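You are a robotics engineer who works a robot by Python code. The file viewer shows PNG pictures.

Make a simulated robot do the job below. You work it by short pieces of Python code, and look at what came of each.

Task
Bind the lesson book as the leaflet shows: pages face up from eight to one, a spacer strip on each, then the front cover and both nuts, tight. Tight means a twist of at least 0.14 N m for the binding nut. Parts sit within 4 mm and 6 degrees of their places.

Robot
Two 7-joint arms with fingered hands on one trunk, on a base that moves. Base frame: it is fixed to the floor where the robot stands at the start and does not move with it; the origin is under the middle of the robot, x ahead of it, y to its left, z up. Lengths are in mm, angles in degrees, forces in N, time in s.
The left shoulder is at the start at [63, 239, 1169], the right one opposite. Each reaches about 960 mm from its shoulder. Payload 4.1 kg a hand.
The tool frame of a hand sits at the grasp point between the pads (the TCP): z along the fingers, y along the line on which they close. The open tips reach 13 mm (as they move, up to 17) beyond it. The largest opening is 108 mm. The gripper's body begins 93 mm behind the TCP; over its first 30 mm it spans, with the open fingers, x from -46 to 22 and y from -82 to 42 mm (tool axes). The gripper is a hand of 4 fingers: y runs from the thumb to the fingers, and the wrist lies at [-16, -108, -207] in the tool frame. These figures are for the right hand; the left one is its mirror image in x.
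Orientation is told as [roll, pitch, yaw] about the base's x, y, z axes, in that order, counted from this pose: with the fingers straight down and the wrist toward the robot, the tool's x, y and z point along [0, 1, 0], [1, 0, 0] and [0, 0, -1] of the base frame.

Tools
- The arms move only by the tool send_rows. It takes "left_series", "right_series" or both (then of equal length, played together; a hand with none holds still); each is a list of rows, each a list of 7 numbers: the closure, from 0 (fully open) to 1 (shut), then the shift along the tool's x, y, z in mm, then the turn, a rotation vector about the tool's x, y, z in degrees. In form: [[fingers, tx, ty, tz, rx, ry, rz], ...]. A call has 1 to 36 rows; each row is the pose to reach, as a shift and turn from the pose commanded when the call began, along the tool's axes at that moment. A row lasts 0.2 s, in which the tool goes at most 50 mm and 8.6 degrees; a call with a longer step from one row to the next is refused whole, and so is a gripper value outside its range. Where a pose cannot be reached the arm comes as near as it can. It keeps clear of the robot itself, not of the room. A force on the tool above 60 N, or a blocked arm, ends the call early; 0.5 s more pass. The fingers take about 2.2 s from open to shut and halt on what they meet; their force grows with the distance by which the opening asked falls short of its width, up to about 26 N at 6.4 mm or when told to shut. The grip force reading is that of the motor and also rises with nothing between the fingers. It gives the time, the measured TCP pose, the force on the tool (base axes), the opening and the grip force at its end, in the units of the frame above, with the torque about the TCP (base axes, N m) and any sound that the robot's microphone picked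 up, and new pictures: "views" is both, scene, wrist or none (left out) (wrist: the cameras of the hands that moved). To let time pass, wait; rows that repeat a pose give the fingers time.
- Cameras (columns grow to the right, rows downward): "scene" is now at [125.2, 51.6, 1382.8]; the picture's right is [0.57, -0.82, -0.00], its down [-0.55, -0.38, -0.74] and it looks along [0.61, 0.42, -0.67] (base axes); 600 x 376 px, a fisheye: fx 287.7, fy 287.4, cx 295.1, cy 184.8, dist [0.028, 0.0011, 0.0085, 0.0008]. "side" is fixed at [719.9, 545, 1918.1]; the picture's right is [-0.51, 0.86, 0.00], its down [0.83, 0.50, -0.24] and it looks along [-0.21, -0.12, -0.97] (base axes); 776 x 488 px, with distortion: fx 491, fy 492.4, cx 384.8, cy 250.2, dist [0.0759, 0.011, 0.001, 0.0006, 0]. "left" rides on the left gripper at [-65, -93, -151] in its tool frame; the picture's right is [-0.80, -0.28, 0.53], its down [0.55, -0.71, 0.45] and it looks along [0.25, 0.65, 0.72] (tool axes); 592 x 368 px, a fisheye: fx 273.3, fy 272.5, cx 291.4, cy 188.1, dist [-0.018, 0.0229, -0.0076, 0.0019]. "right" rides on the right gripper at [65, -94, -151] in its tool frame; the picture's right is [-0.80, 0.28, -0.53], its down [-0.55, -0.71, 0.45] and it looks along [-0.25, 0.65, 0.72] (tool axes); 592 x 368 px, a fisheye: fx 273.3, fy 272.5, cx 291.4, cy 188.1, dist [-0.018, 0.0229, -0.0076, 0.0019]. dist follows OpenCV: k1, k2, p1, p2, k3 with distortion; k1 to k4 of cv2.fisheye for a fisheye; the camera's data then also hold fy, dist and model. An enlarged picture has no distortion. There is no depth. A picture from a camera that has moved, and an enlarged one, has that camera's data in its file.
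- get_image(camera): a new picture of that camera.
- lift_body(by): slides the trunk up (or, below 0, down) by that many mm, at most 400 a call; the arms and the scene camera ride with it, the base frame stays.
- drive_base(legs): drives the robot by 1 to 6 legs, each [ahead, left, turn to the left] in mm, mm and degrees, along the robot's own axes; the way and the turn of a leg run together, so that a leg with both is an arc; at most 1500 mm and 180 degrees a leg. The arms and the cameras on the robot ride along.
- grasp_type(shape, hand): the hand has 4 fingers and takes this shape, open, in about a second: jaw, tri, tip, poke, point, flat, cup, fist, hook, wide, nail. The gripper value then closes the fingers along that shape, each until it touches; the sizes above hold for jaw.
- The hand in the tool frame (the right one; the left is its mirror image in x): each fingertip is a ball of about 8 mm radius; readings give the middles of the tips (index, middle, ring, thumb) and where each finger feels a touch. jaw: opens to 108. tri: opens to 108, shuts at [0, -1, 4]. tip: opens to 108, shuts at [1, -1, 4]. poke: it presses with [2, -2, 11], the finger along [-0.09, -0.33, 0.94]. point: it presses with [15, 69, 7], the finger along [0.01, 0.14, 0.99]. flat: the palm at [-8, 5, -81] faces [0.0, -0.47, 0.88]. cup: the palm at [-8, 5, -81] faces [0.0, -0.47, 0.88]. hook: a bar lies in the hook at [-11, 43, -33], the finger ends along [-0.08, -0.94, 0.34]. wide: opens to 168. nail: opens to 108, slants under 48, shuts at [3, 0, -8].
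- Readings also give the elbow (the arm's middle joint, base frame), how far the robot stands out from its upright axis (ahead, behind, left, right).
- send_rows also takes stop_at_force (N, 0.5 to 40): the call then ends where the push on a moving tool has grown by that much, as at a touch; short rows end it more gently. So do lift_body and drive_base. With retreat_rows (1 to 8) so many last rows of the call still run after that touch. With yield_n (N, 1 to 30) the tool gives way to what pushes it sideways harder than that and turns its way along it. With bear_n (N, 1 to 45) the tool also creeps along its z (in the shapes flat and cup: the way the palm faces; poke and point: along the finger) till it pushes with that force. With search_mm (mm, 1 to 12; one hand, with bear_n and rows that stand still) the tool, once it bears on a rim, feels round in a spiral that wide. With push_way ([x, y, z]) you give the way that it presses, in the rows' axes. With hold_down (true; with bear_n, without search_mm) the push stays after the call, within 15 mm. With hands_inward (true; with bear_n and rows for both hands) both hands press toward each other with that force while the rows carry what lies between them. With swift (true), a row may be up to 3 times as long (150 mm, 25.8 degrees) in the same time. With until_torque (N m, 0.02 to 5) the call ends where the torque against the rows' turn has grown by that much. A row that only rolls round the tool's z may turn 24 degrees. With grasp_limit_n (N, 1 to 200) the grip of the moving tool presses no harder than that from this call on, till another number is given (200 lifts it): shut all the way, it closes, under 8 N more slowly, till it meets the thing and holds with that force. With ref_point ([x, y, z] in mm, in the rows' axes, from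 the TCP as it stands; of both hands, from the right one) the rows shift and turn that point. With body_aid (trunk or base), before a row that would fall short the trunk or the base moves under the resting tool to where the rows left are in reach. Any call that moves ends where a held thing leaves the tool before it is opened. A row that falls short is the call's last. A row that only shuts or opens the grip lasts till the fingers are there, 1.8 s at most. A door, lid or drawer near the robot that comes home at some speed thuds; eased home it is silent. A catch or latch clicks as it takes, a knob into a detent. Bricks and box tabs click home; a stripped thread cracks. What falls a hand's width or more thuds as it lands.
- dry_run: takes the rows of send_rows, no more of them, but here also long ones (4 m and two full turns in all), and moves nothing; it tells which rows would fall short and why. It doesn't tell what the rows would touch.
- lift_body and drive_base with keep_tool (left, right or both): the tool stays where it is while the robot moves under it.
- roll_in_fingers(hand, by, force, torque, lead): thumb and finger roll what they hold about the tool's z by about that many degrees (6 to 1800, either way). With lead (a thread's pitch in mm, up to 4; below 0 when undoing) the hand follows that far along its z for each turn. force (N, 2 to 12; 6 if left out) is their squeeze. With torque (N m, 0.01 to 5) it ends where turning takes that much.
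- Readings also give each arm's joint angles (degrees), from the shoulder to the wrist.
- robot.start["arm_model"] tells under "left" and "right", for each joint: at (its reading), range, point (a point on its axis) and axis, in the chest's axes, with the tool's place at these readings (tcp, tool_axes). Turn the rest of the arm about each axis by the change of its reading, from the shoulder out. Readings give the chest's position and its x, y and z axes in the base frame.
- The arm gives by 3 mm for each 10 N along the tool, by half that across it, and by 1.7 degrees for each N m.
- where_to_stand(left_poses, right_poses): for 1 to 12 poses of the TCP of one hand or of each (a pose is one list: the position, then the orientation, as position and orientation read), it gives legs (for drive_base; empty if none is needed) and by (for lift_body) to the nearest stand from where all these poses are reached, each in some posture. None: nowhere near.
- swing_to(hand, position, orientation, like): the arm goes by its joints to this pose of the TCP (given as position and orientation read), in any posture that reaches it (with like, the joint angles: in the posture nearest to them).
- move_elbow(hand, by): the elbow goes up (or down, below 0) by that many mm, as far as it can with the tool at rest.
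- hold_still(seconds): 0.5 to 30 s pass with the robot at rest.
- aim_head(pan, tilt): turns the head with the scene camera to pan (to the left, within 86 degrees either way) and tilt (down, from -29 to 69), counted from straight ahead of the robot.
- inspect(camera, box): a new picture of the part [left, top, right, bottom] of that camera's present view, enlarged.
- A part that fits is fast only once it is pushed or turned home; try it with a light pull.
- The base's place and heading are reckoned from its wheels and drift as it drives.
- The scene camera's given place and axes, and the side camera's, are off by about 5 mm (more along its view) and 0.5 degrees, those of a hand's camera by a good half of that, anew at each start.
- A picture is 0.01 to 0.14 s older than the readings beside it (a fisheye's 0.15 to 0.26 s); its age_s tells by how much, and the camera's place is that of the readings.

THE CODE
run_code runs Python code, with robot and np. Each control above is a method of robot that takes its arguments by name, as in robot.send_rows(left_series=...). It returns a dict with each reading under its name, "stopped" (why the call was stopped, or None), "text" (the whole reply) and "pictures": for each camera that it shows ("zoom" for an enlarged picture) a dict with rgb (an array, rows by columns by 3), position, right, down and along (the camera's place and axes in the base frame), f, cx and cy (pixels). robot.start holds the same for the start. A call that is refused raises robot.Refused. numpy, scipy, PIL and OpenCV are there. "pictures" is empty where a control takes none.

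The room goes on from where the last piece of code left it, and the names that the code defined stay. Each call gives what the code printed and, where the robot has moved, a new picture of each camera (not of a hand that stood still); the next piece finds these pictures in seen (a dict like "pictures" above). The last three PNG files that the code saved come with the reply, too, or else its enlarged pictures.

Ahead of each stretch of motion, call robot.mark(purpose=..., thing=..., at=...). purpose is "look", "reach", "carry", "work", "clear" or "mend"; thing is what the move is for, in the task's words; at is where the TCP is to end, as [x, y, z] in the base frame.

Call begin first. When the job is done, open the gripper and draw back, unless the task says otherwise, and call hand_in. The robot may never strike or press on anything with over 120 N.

Request:
begin()

```text
The code runs in /workdir/runs/start0.
time_s: 0.0
left_position: [425.6, 487.9, 1100.6]
left_orientation: [0.0, 0.1, -0.1]
left_contact_force: [-0.4, -0.6, -0.1]
left_ft_torque: [0.02, -0.01, 0.01]
left_opening: 107.9
left_gripper_force: 0.1
left_shape: jaw
left_fingertips: [[-9.3, 61.2, 3.6], [10.2, 62.2, 3.9], [27.9, 61.7, 0.6], [7.7, -60.6, 1.9]]
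left_joint angles: [-19.0, 82.6, 46.9, 136.4, 84.0, -84.7, 36.7]
left_elbow: [36.7, 620.6, 1143.3]
right_position: [561.6, 15.4, 1047.1]
right_orientation: [-0.2, 0.1, 0.0]
right_contact_force: [0.2, 0.3, 0.4]
right_ft_torque: [-0.05, -0.02, -0.02]
right_opening: 107.8
right_gripper_force: 0.1
right_shape: jaw
right_fingertips: [[8.4, 60.7, 4.0], [-10.1, 62.0, 4.2], [-29.2, 61.0, -0.5], [-6.9, -61.0, 2.0]]
right_joint angles: [93.8, 39.4, -67.0, 106.4, -115.3, 92.4, -95.2]
right_elbow: [460.7, -333.7, 1261.1]
trunk travel left (down, up): [-675.0, 265.0]
robot x, y, heading: [1.5, 1.9, 0.1]
stands out: [644.0, 289.0, 695.0, 392.0]
chest position: [3.9, 2.7, 1168.1]
chest axes: [[1.0, 0.0, -0.0031], [0.0, 1.0, -0.0019], [0.0031, 0.0019, 1.0]]
head pan, tilt: [34.6, 42.1]
at 0 s; pictures: scene, right, left, side
```

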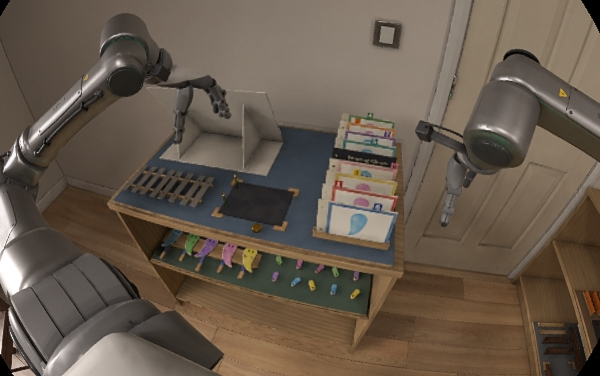

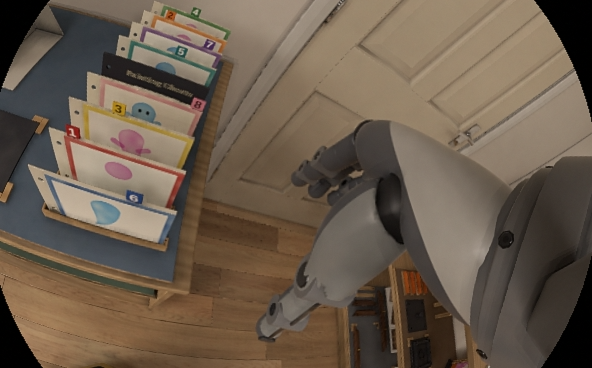

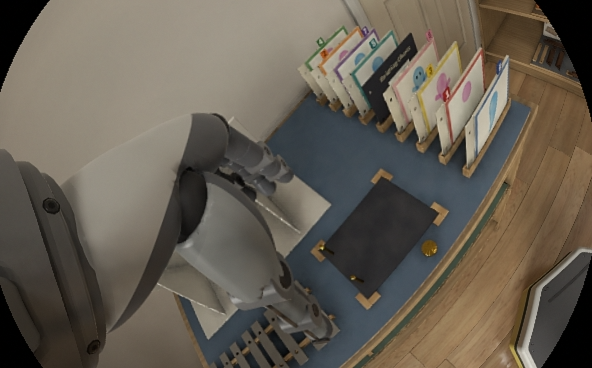

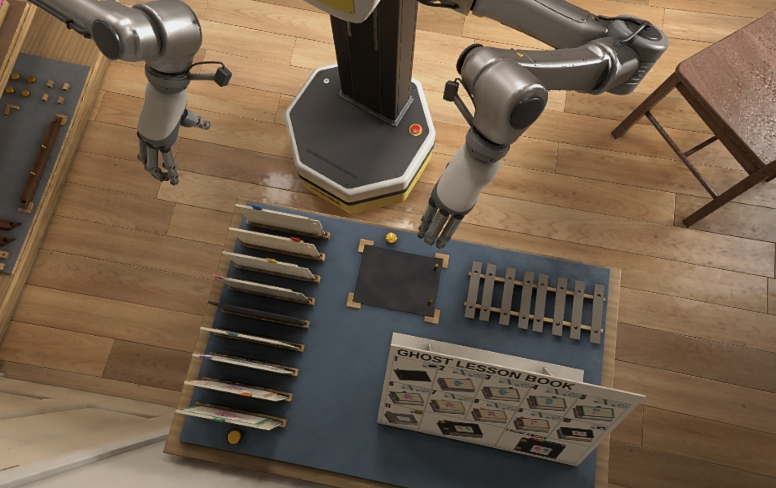

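```python
print(robot.start.keys())
for k,v in robot.start['pictures'].items():
    print(k, {a:(b if a!='rgb' else b.shape) for a,b in v.items()})
from PIL import Image
r=robot.inspect(camera='side', box=[370,325,650,480])
print(r['text'])
Image.fromarray(r['pictures']['zoom']['rgb']).save('leaf.png')
print(r['pictures']['zoom']['rgb'].shape)
r=robot.inspect(camera='side', box=[330,215,630,355])
Image.fromarray(r['pictures']['zoom']['rgb']).save('b.png')
r=robot.inspect(camera='side', box=[150,190,370,460])
Image.fromarray(r['pictures']['zoom']['rgb']).save('c.png')
```

```text
dict_keys(['stopped', 'text', 'time_s', 'left_position', 'left_orientation', 'left_contact_force', 'left_ft_torque', 'left_opening', 'left_gripper_force', 'left_shape', 'left_fingertips', 'left_joint angles', 'left_elbow', 'right_position', 'right_orientation', 'right_contact_force', 'right_ft_torque', 'right_opening', 'right_gripper_force', 'right_shape', 'right_fingertips', 'right_joint angles', 'right_elbow', 'trunk travel left (down, up)', 'robot x, y, heading', 'stands out', 'chest position', 'chest axes', 'head pan, tilt', 'pictures', 'arm_model'])
scene {'position': array([ 125.2,   51.6, 1382.8]), 'right': array([ 5.683e-01, -8.228e-01, -2.000e-04]), 'down': array([-0.5536, -0.3822, -0.7399]), 'along': array([ 0.6087,  0.4206, -0.6727]), 'f': 287.7, 'cx': 295.1, 'cy': 184.8, 'fy': 287.4, 'dist': array([0.028 , 0.0011, 0.0085, 0.0008]), 'model': 'fisheye', 'age_s': 0.225, 'rgb': (376, 600, 3)}
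right {'position': array([ 468.7,   82.7, 1198.2]), 'right': array([ 0.2832, -0.7964,  0.5344]), 'down': array([-0.7058, -0.5504, -0.4461]), 'along': array([ 0.6494, -0.2508, -0.7179]), 'f': 273.3, 'cx': 291.4, 'cy': 188.1, 'fy': 272.5, 'dist': array([-0.018 ,  0.0229, -0.0076,  0.0019]), 'model': 'fisheye', 'age_s': 0.204, 'rgb': (368, 592, 3)}
left {'position': array([ 333.7,  424. , 1251.3]), 'right': array([-0.2838, -0.7984, -0.5311]), 'down': array([-0.7073,  0.5483, -0.4462]), 'along': array([ 0.6475,  0.249 , -0.7203]), 'f': 273.3, 'cx': 291.4, 'cy': 188.1, 'fy': 272.5, 'dist': array([-0.018 ,  0.0229, -0.0076,  0.0019]), 'model': 'fisheye', 'age_s': 0.167, 'rgb': (368, 592, 3)}
side {'position': array([ 719.9,  545. , 1918.1]), 'right': array([-0.5117,  0.8592,  0.    ]), 'down': array([ 0.8342,  0.4968, -0.2394]), 'along': array([-0.2057, -0.1225, -0.9709]), 'f': 491.0, 'cx': 384.8, 'cy': 250.2, 'fy': 492.4, 'dist': array([0.0759, 0.011 , 0.001 , 0.0006, 0.    ]), 'model': 'radial', 'age_s': 0.09, 'rgb': (488, 776, 3)}
2.84 times; it has an f, cx and cy of its own
(487, 776, 3)
at 0 s; pictures: leaf.png, b.png, c.png
```

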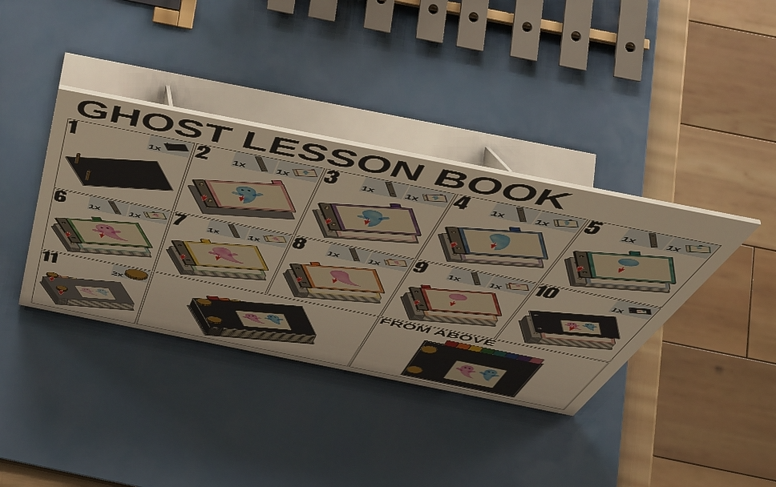

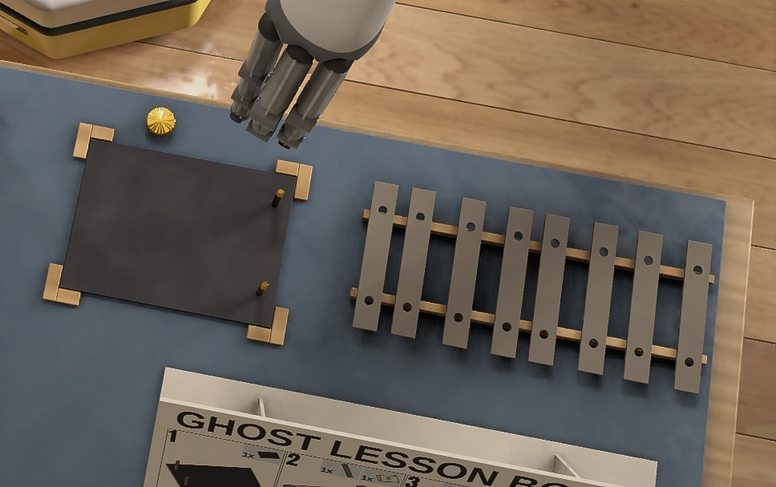

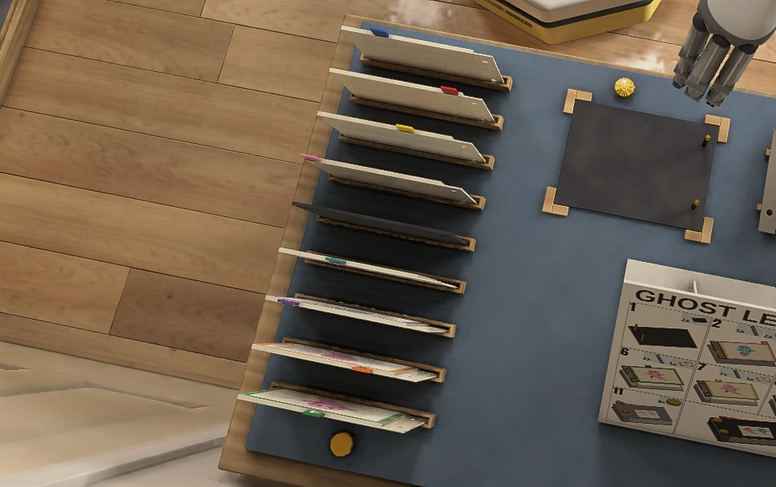

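```python
def zoom(cam, box, fn=None, scale=1):
    r=robot.inspect(camera=cam, box=box)
    p=r['pictures']['zoom']
    if fn:
        im=Image.fromarray(p['rgb'])
        if scale!=1: im=im.resize((int(im.width*scale),int(im.height*scale)),Image.LANCZOS)
        im.save(fn)
    return p
p=zoom('side',[378,345,508,440],'l1.png',1.6)
p=zoom('side',[490,365,625,455],'l2.png',1.6)
p=zoom('side',[430,405,600,475],'l3.png',1.6)
print({a:(b if a!='rgb' else b.shape) for a,b in p.items()})
print(robot.start['arm_model'])
```

```text
{'position': array([ 719.9,  545. , 1918.1]), 'right': array([-0.5117,  0.8592,  0.    ]), 'down': array([ 0.8342,  0.4968, -0.2394]), 'along': array([-0.2057, -0.1225, -0.9709]), 'f': 2296.4, 'cx': -207.6, 'cy': -624.0, 'age_s': 0.09, 'rgb': (487, 776, 3)}
{'left': {'at': [-19.0, 82.56, 46.94, 136.44, 84.01, -84.69, 36.71], 'range': [[-66.0, 170.0], [-23.0, 147.0], [-147.0, 147.0], [2.0, 144.0], [-164.0, 164.0], [-115.0, 115.0], [-172.0, 172.0]], 'point': [[66.4, 163.5, 0.8], [59.3, 236.7, 2.1], [43.8, 349.9, -10.2], [34.6, 619.3, -23.5], [124.3, 581.5, 28.3], [310.5, 499.8, 143.6], [343.8, 499.9, 99.9]], 'axis': [[0.0009, -0.9548, -0.2973], [0.9465, 0.0968, -0.3079], [0.1353, -0.9851, 0.1064], [0.4915, -0.0265, -0.8705], [-0.691, 0.5965, -0.4083], [-0.4759, -0.8005, -0.3642], [-0.6057, -0.0018, 0.7957]], 'slides': [False, False, False, False, False, False, False], 'tcp': [419.7, 484.1, -62.8], 'tool_axes': [[0.0004, 1.0, 0.0026], [1.0, -0.0004, 0.0049], [0.0049, 0.0026, -1.0]]}, 'right': {'at': [93.8, 39.41, -67.0, 106.45, -115.3, 92.4, -95.19], 'range': [[-66.0, 170.0], [-23.0, 147.0], [-147.0, 147.0], [2.0, 144.0], [-164.0, 164.0], [-115.0, 115.0], [-172.0, 172.0]], 'point': [[66.4, -167.8, 0.2], [88.0, -234.6, 22.3], [194.1, -274.0, 42.1], [451.6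, -336.6, 93.0], [487.3, -233.5, 109.1], [446.1, -4.2, 90.1], [479.4, -4.1, 46.3]], 'axis': [[-0.0009, -0.9559, 0.2937], [0.0692, -0.2931, -0.9536], [0.9232, -0.3434, 0.1726], [-0.2115, -0.0789, 0.9742], [0.0464, 0.9948, 0.0906], [-0.7922, 0.0919, -0.6033], [0.606, 0.0021, -0.7955]], 'slides': [False, False, False, False, False, False, False], 'tcp': [555.4, 12.5, -116.3], 'tool_axes': [[-0.0001, 1.0, 0.0026], [1.0, 0.0001, 0.0052], [0.0052, 0.0026, -1.0]]}}
at 0 s; pictures: l1.png, l2.png, l3.png
```

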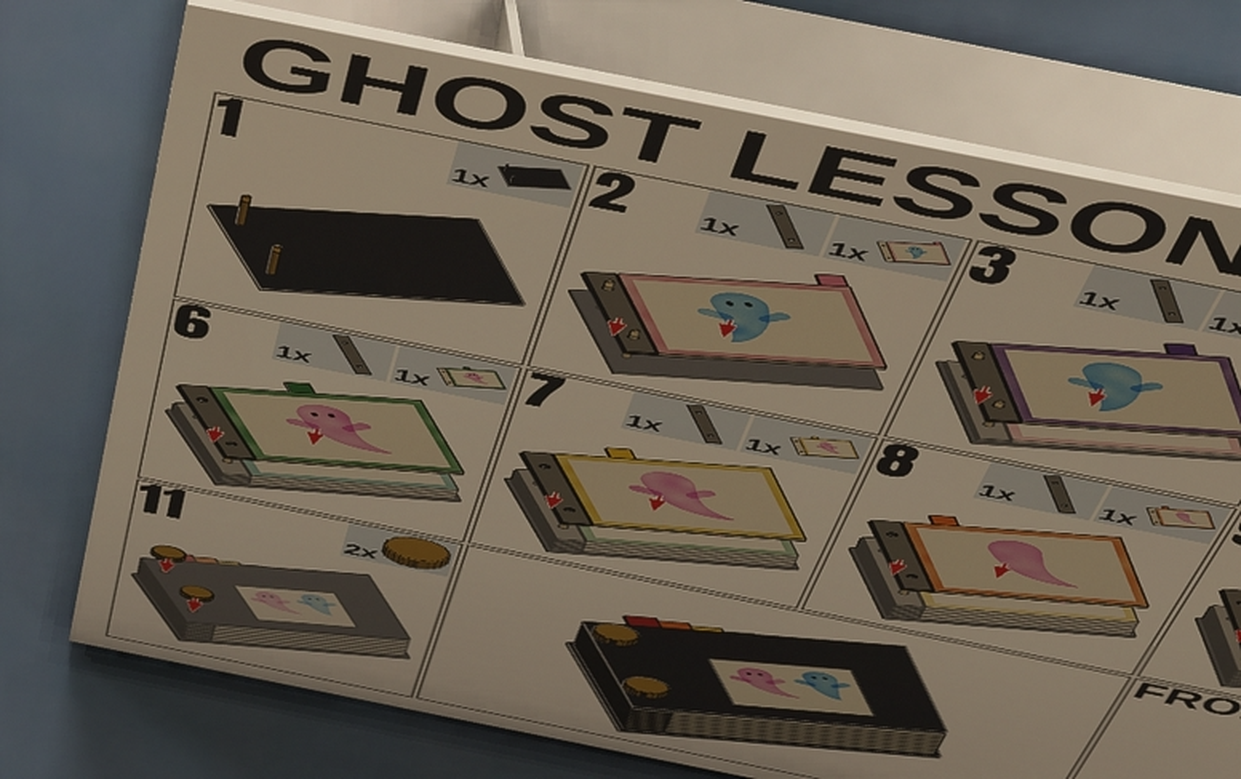

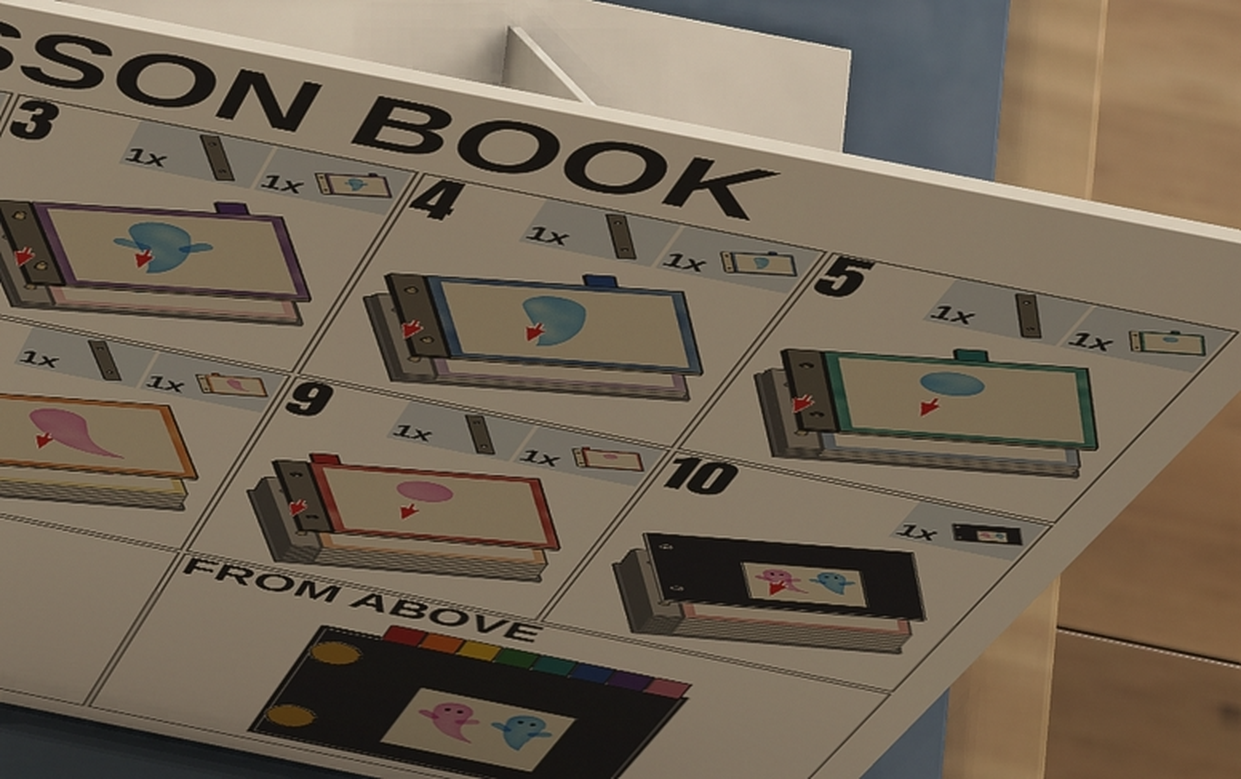

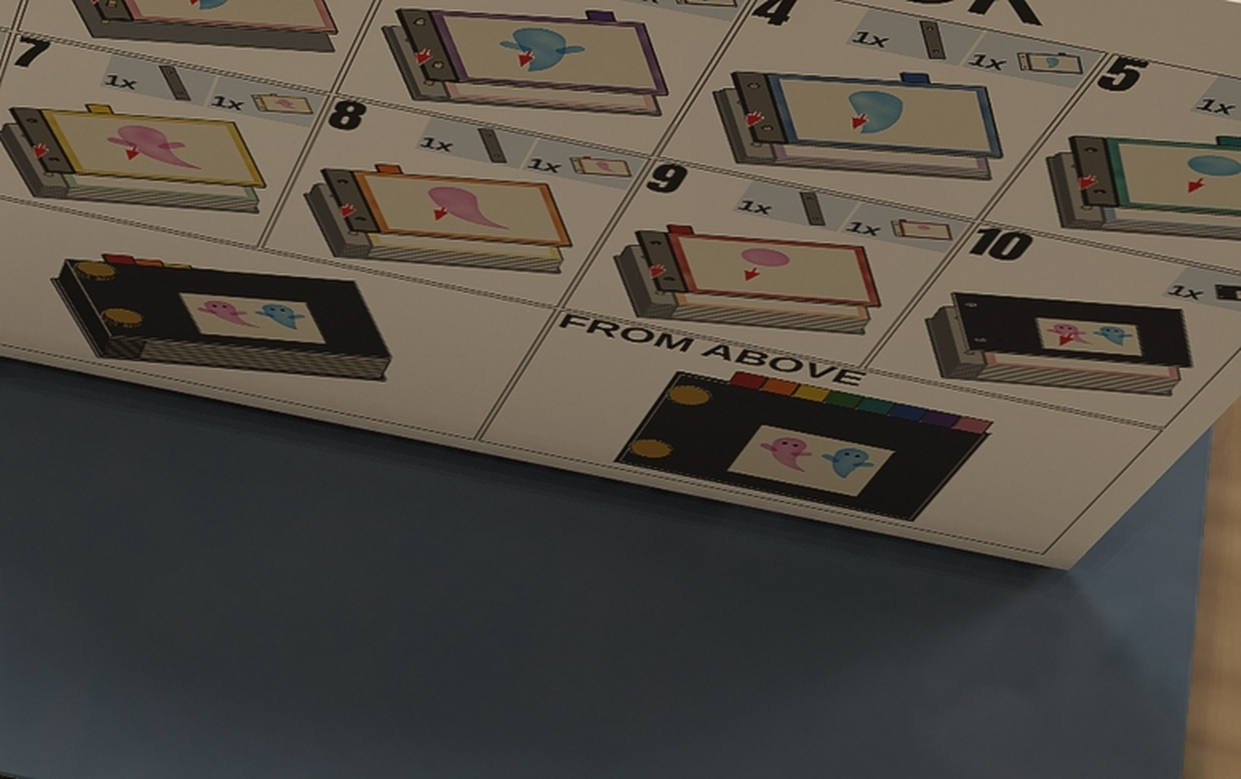

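```python
p=zoom('scene',[295,100,415,260],'s1.png',1.6)
p=zoom('scene',[205,165,315,240],'s2.png',1.6)
p=zoom('scene',[115,155,235,220],'s3.png',1.6)
print({a:(b if a!='rgb' else b.shape) for a,b in p.items()})
```

```text
{'position': array([ 125.2,   51.6, 1382.8]), 'right': array([ 5.683e-01, -8.228e-01, -2.000e-04]), 'down': array([-0.5536, -0.3822, -0.7399]), 'along': array([ 0.6087,  0.4206, -0.6727]), 'f': 1189.5, 'cx': 851.7, 'cy': 286.8, 'age_s': 0.225, 'rgb': (600, 600, 3)}
at 0 s; pictures: s1.png, s2.png, s3.png
```

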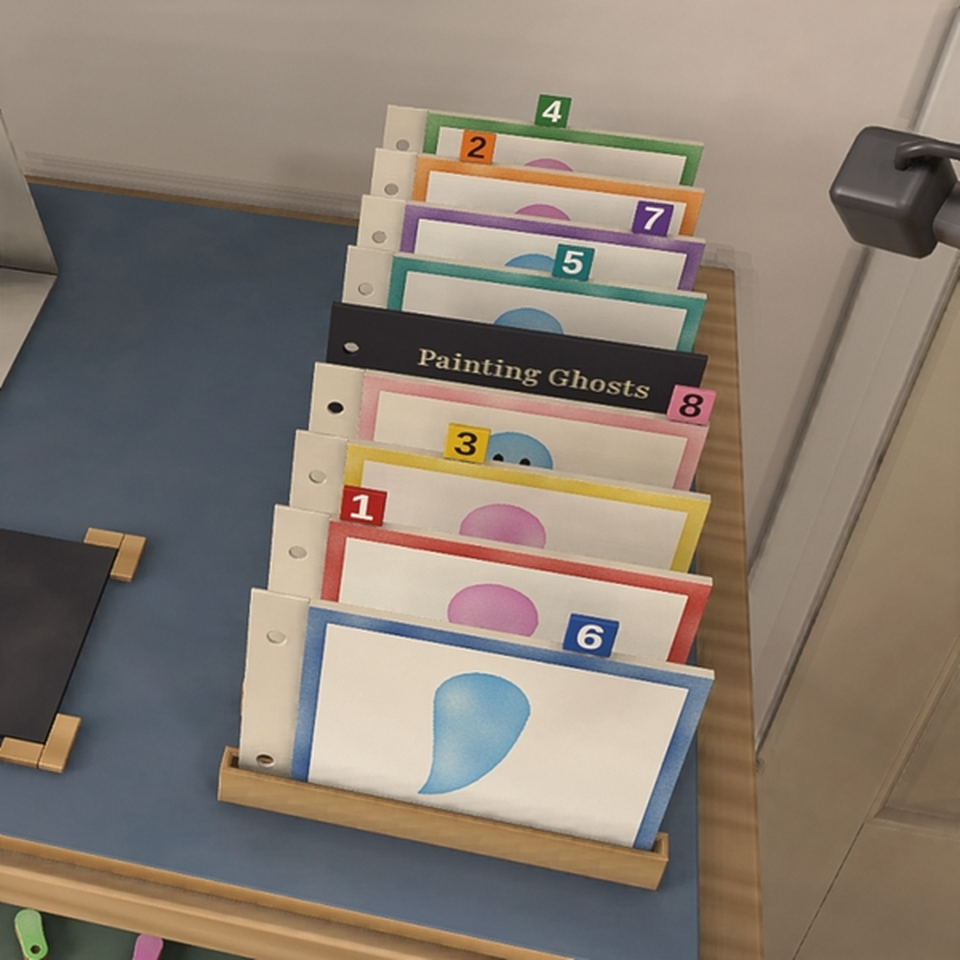

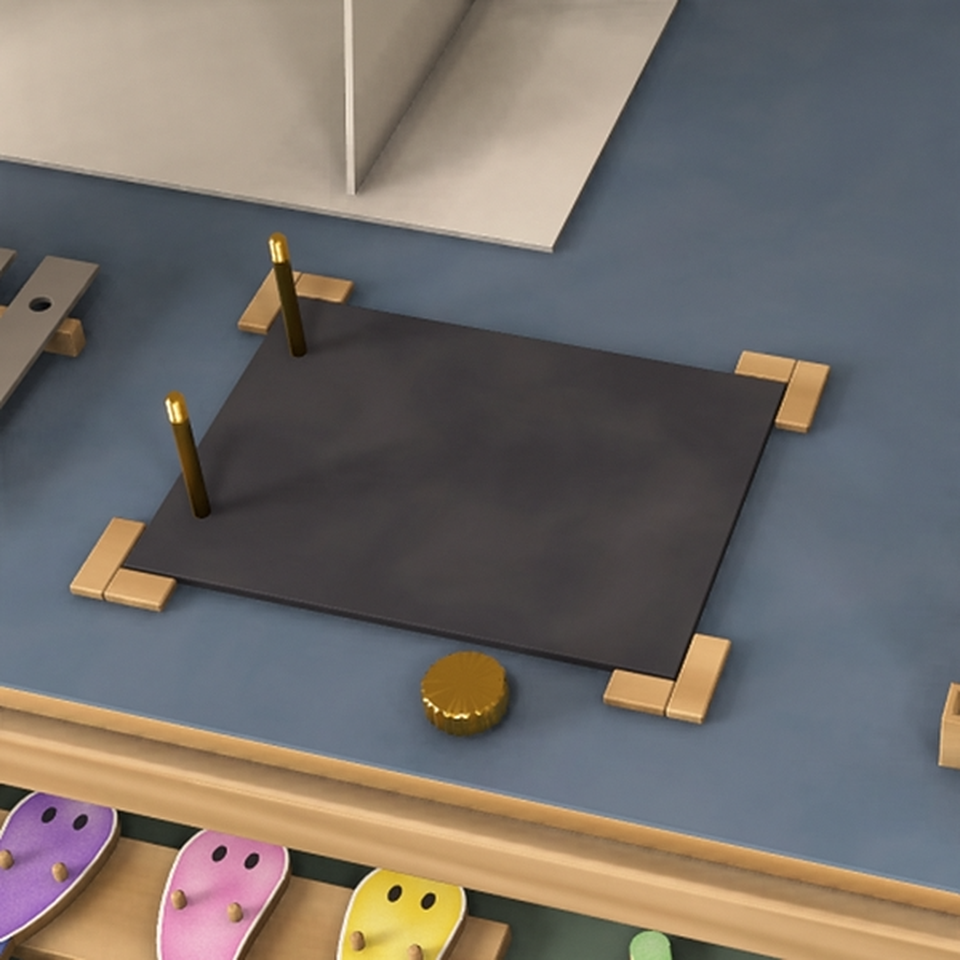

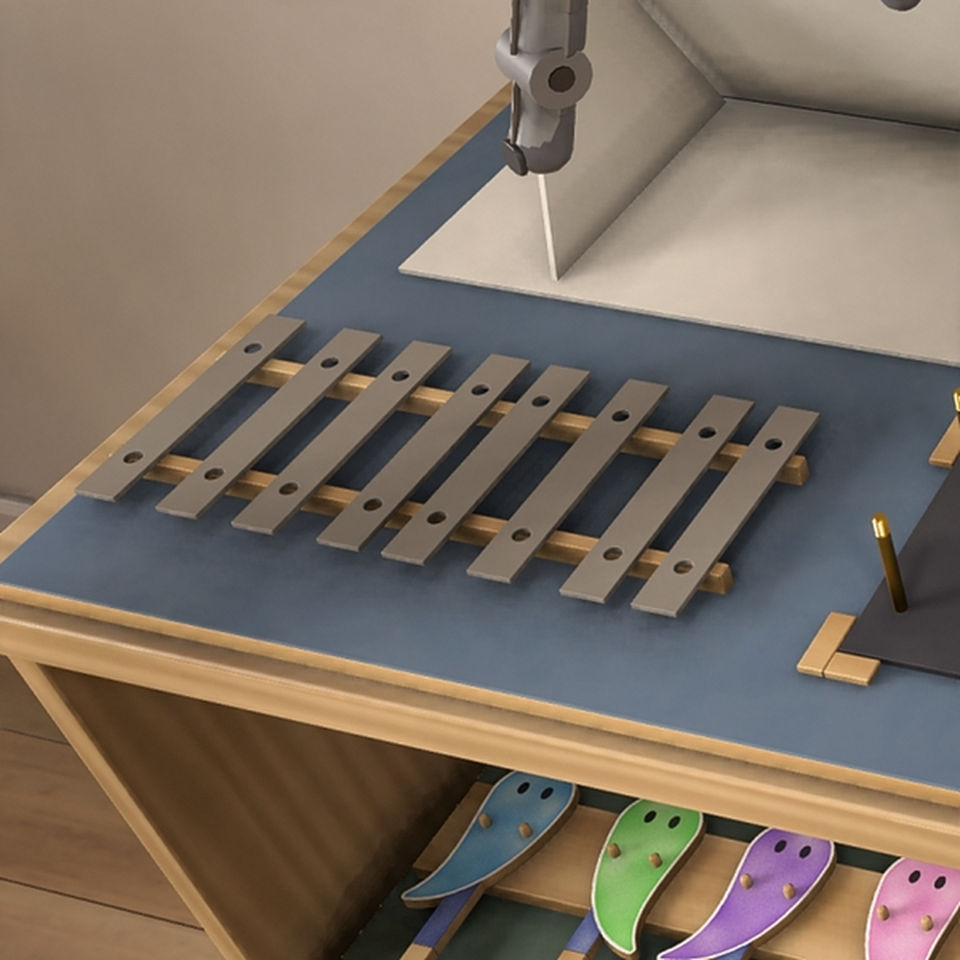

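```python
p=zoom('right',[20,100,220,260],'s1.png',1.6)
p=zoom('right',[80,0,250,130],'s2.png',1.6)
p=zoom('left',[290,10,540,190],'s3.png',1.6)
print({a:(b if a!='rgb' else b.shape) for a,b in p.items()})
```

```text
{'position': array([ 333.7,  424. , 1251.3]), 'right': array([-0.2838, -0.7984, -0.5311]), 'down': array([-0.7073,  0.5483, -0.4462]), 'along': array([ 0.6475,  0.249 , -0.7203]), 'f': 354.5, 'cx': 2.0, 'cy': 506.0, 'age_s': 0.167, 'rgb': (592, 592, 3)}
at 0 s; pictures: s1.png, s2.png, s3.png
```

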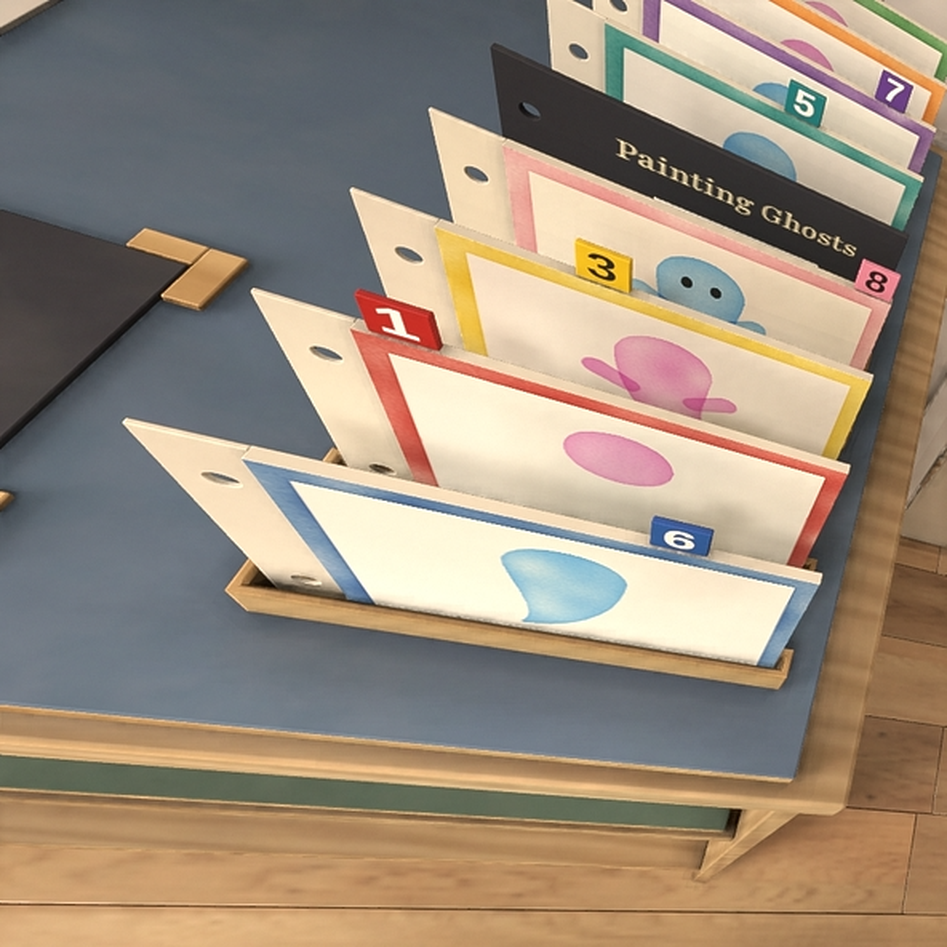

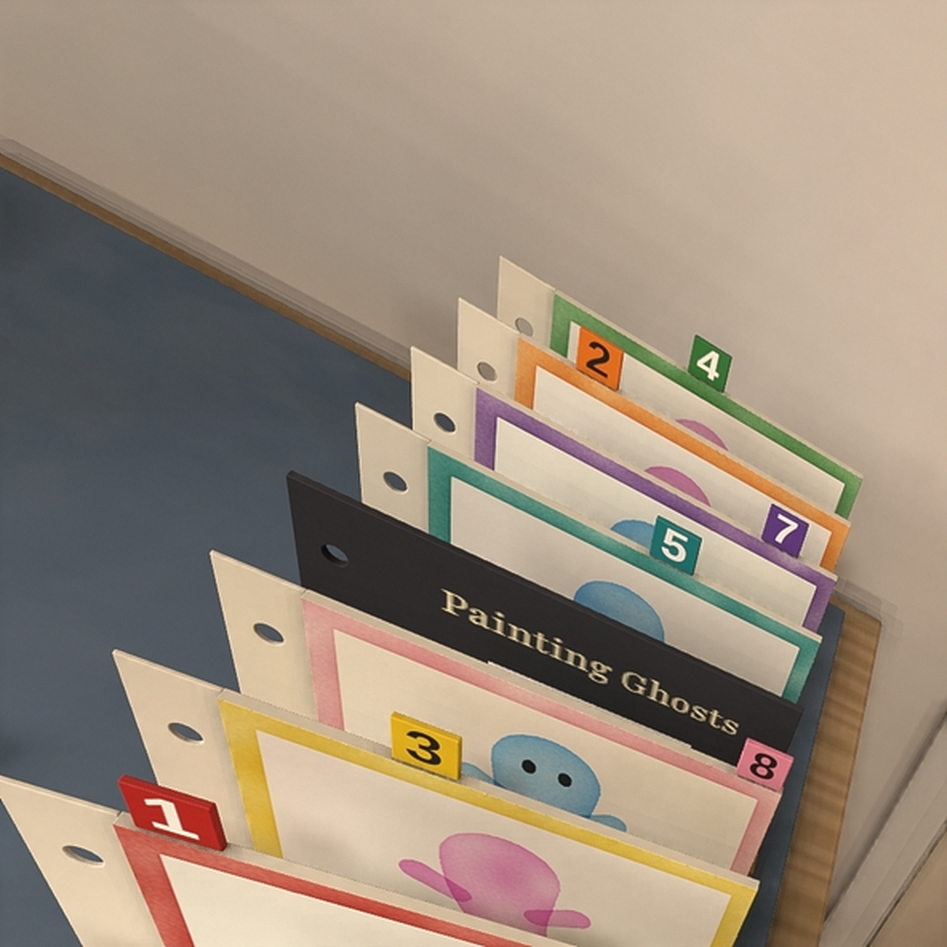

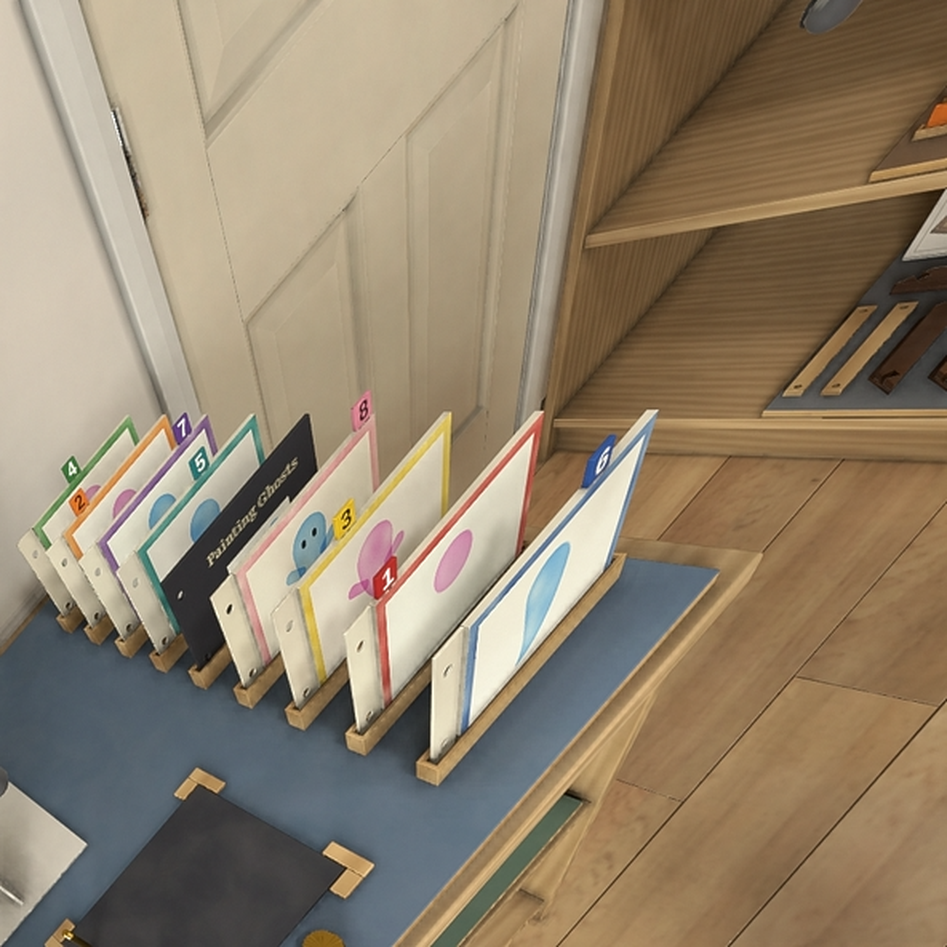

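```python
import cv2, pickle
from scipy.spatial.transform import Rotation as Rot
from scipy.optimize import least_squares
from PIL import ImageDraw
np.set_printoptions(precision=2,suppress=True,linewidth=160)
def camR(p):
    R=np.array([p['right'],p['down'],p['along']],float).T
    U,S,Vt=np.linalg.svd(R); return U@Vt
def proj(p,X):
    X=np.atleast_2d(np.array(X,float)); q=(X-p['position'])@camR(p)
    f=p['f']; fy=p.get('fy',f); m=p.get('model')
    if m=='fisheye':
        r=np.hypot(q[:,0],q[:,1]); th=np.arctan2(r,q[:,2]); k=p['dist']
        td=th*(1+k[0]*th**2+k[1]*th**4+k[2]*th**6+k[3]*th**8)
        x=q[:,0]/np.maximum(r,1e-9)*td; y=q[:,1]/np.maximum(r,1e-9)*td
    else:
        x=q[:,0]/q[:,2]; y=q[:,1]/q[:,2]
        if m=='radial':
            k1,k2,p1,p2,k3=p['dist']; r2=x*x+y*y; d=1+k1*r2+k2*r2**2+k3*r2**3
            x,y=x*d+2*p1*x*y+p2*(r2+2*x*x), y*d+p1*(r2+2*y*y)+2*p2*x*y
    return np.c_[f*x+p['cx'],fy*y+p['cy']]
def ray(p,u,v):
    f=p['f']; fy=p.get('fy',f); m=p.get('model')
    K=np.array([[f,0,p['cx']],[0,fy,p['cy']],[0,0,1.]])
    if m=='fisheye':
        x=(u-p['cx'])/f; y=(v-p['cy'])/fy; td=np.hypot(x,y); th=td; k=p['dist']
        for i in range(30): th=td/(1+k[0]*th**2+k[1]*th**4+k[2]*th**6+k[3]*th**8)
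        d=np.array([x/td*np.sin(th),y/td*np.sin(th),np.cos(th)])
    elif m=='radial':
        x,y=cv2.undistortPoints(np.array([[[u,v]]],float),K,np.array(p['dist']))[0,0]; d=np.array([x,y,1])
    else: d=np.array([(u-p['cx'])/f,(v-p['cy'])/f,1])
    d=camR(p)@d; return np.array(p['position'],float), d/np.linalg.norm(d)
def tri(rays):
    A=np.zeros((3,3)); b=np.zeros(3)
    for o,d in rays:
        M=np.eye(3)-np.outer(d,d); A+=M; b+=M@o
    X=np.linalg.solve(A,b)
    return X,[round(float(np.linalg.norm(np.cross(X-o,d))),1) for o,d in rays]
def onz(p,u,v,z):
    o,d=ray(p,u,v); return o+d*(z-o[2])/d[2]
S0=robot.start['pictures']
for nm,a,b,c in [('nut',(256.5,227),(391.5,237.5),(429.5,247.5)),('cornerFR',(296,192),(350,305),(381,171)),('cornerNR',(286,231),(361,240),(447,212))]:
    print(nm,tri([ray(S0['scene'],*a),ray(S0['side'],*b),ray(S0['left'],*c)]))
Z={}
Z['sc_jig']=zoom('scene',[208,168,304,238],'s1.png',1.6)
Z['sd_jig']=zoom('side',[335,225,465,330],'s2.png',1.6)
Z['l_jig']=zoom('left',[305,165,455,315],'s3.png',1.6)
```

```text
nut (array([453.4 , 399.78, 812.25]), [1.3, 4.1, 3.4])
cornerFR (array([634.85, 397.6 , 800.15]), [5.1, 3.9, 7.4])
cornerNR (array([493.16, 338.68, 798.63]), [3.5, 5.1, 1.9])
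at 0 s; pictures: s1.png, s2.png, s3.png
```

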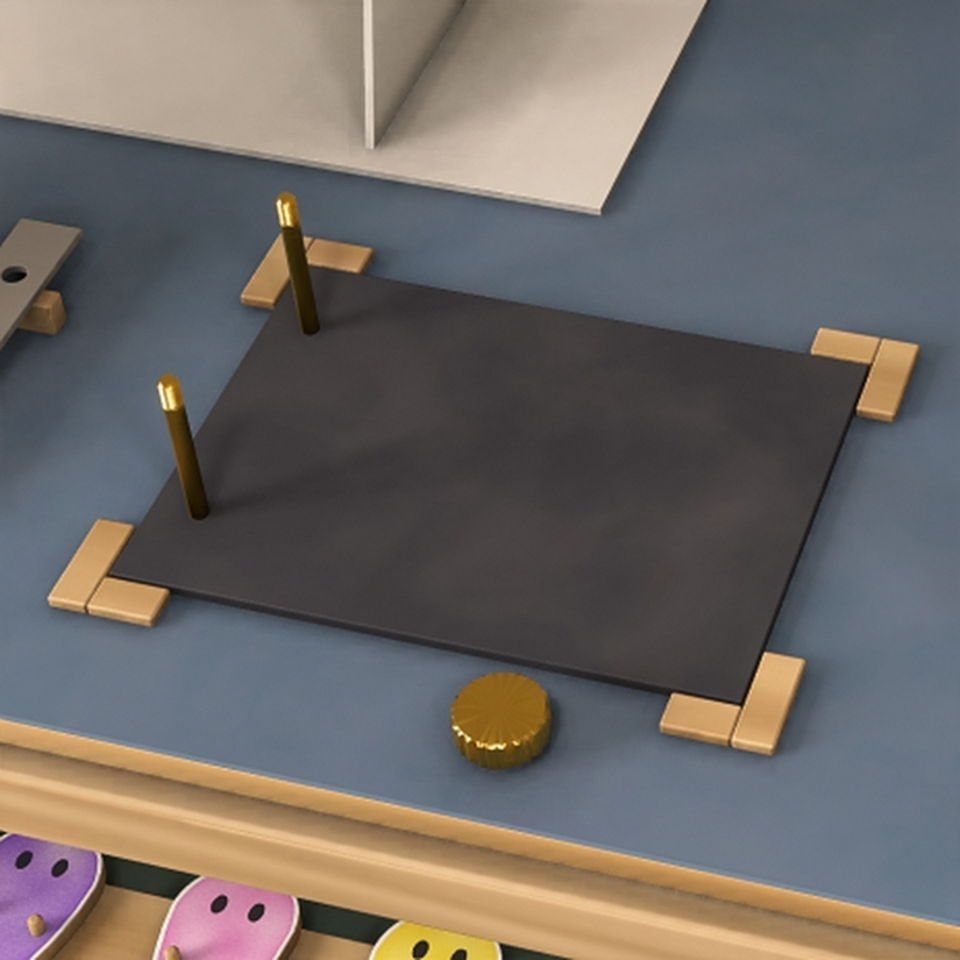

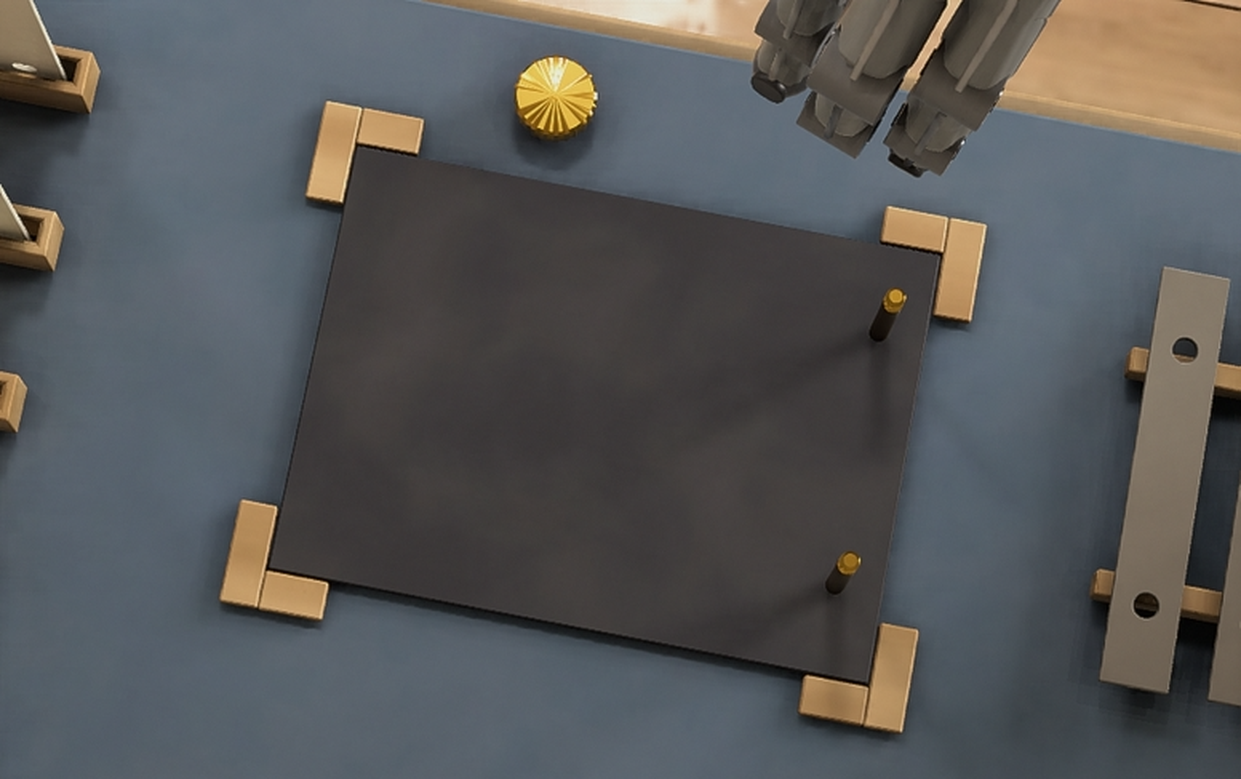

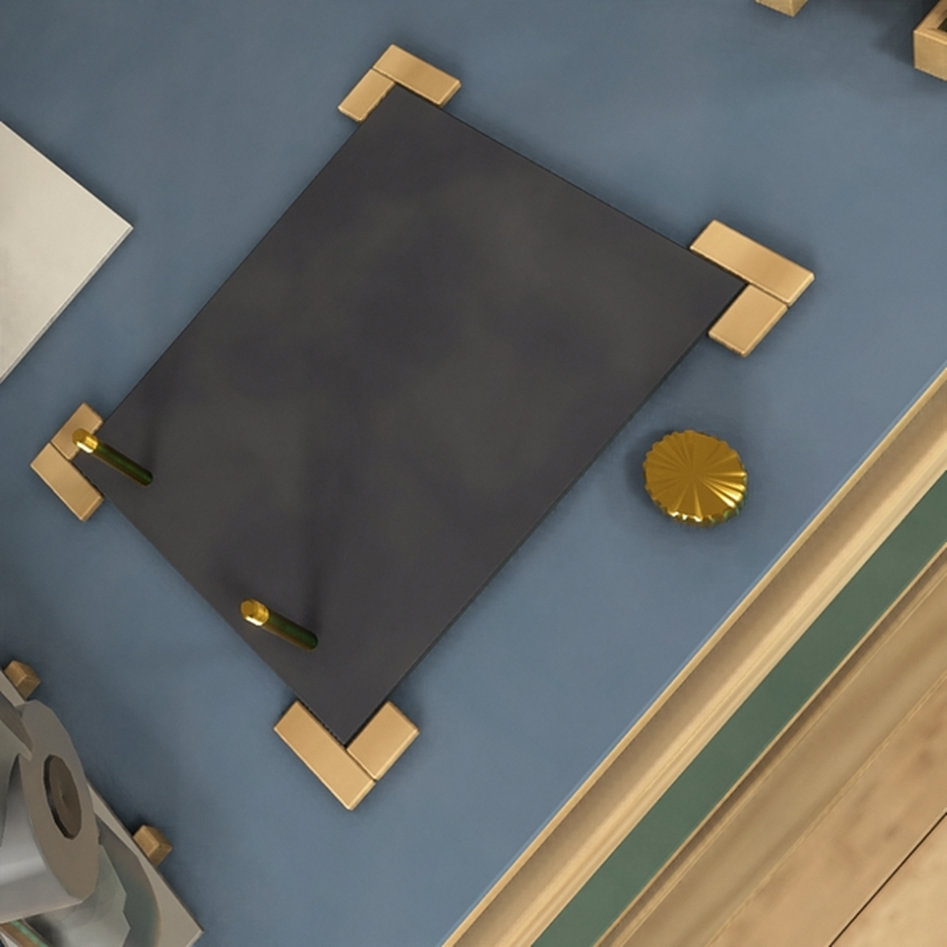

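```python
Z['sc_r']=zoom('scene',[305,105,405,255],'s1.png',2)
Z['sd_r1']=zoom('side',[200,195,340,335],'s2.png',2)
Z['sd_r2']=zoom('side',[165,315,315,455],'s3.png',2)
```

```text
at 0 s; pictures: s1.png, s2.png, s3.png
```

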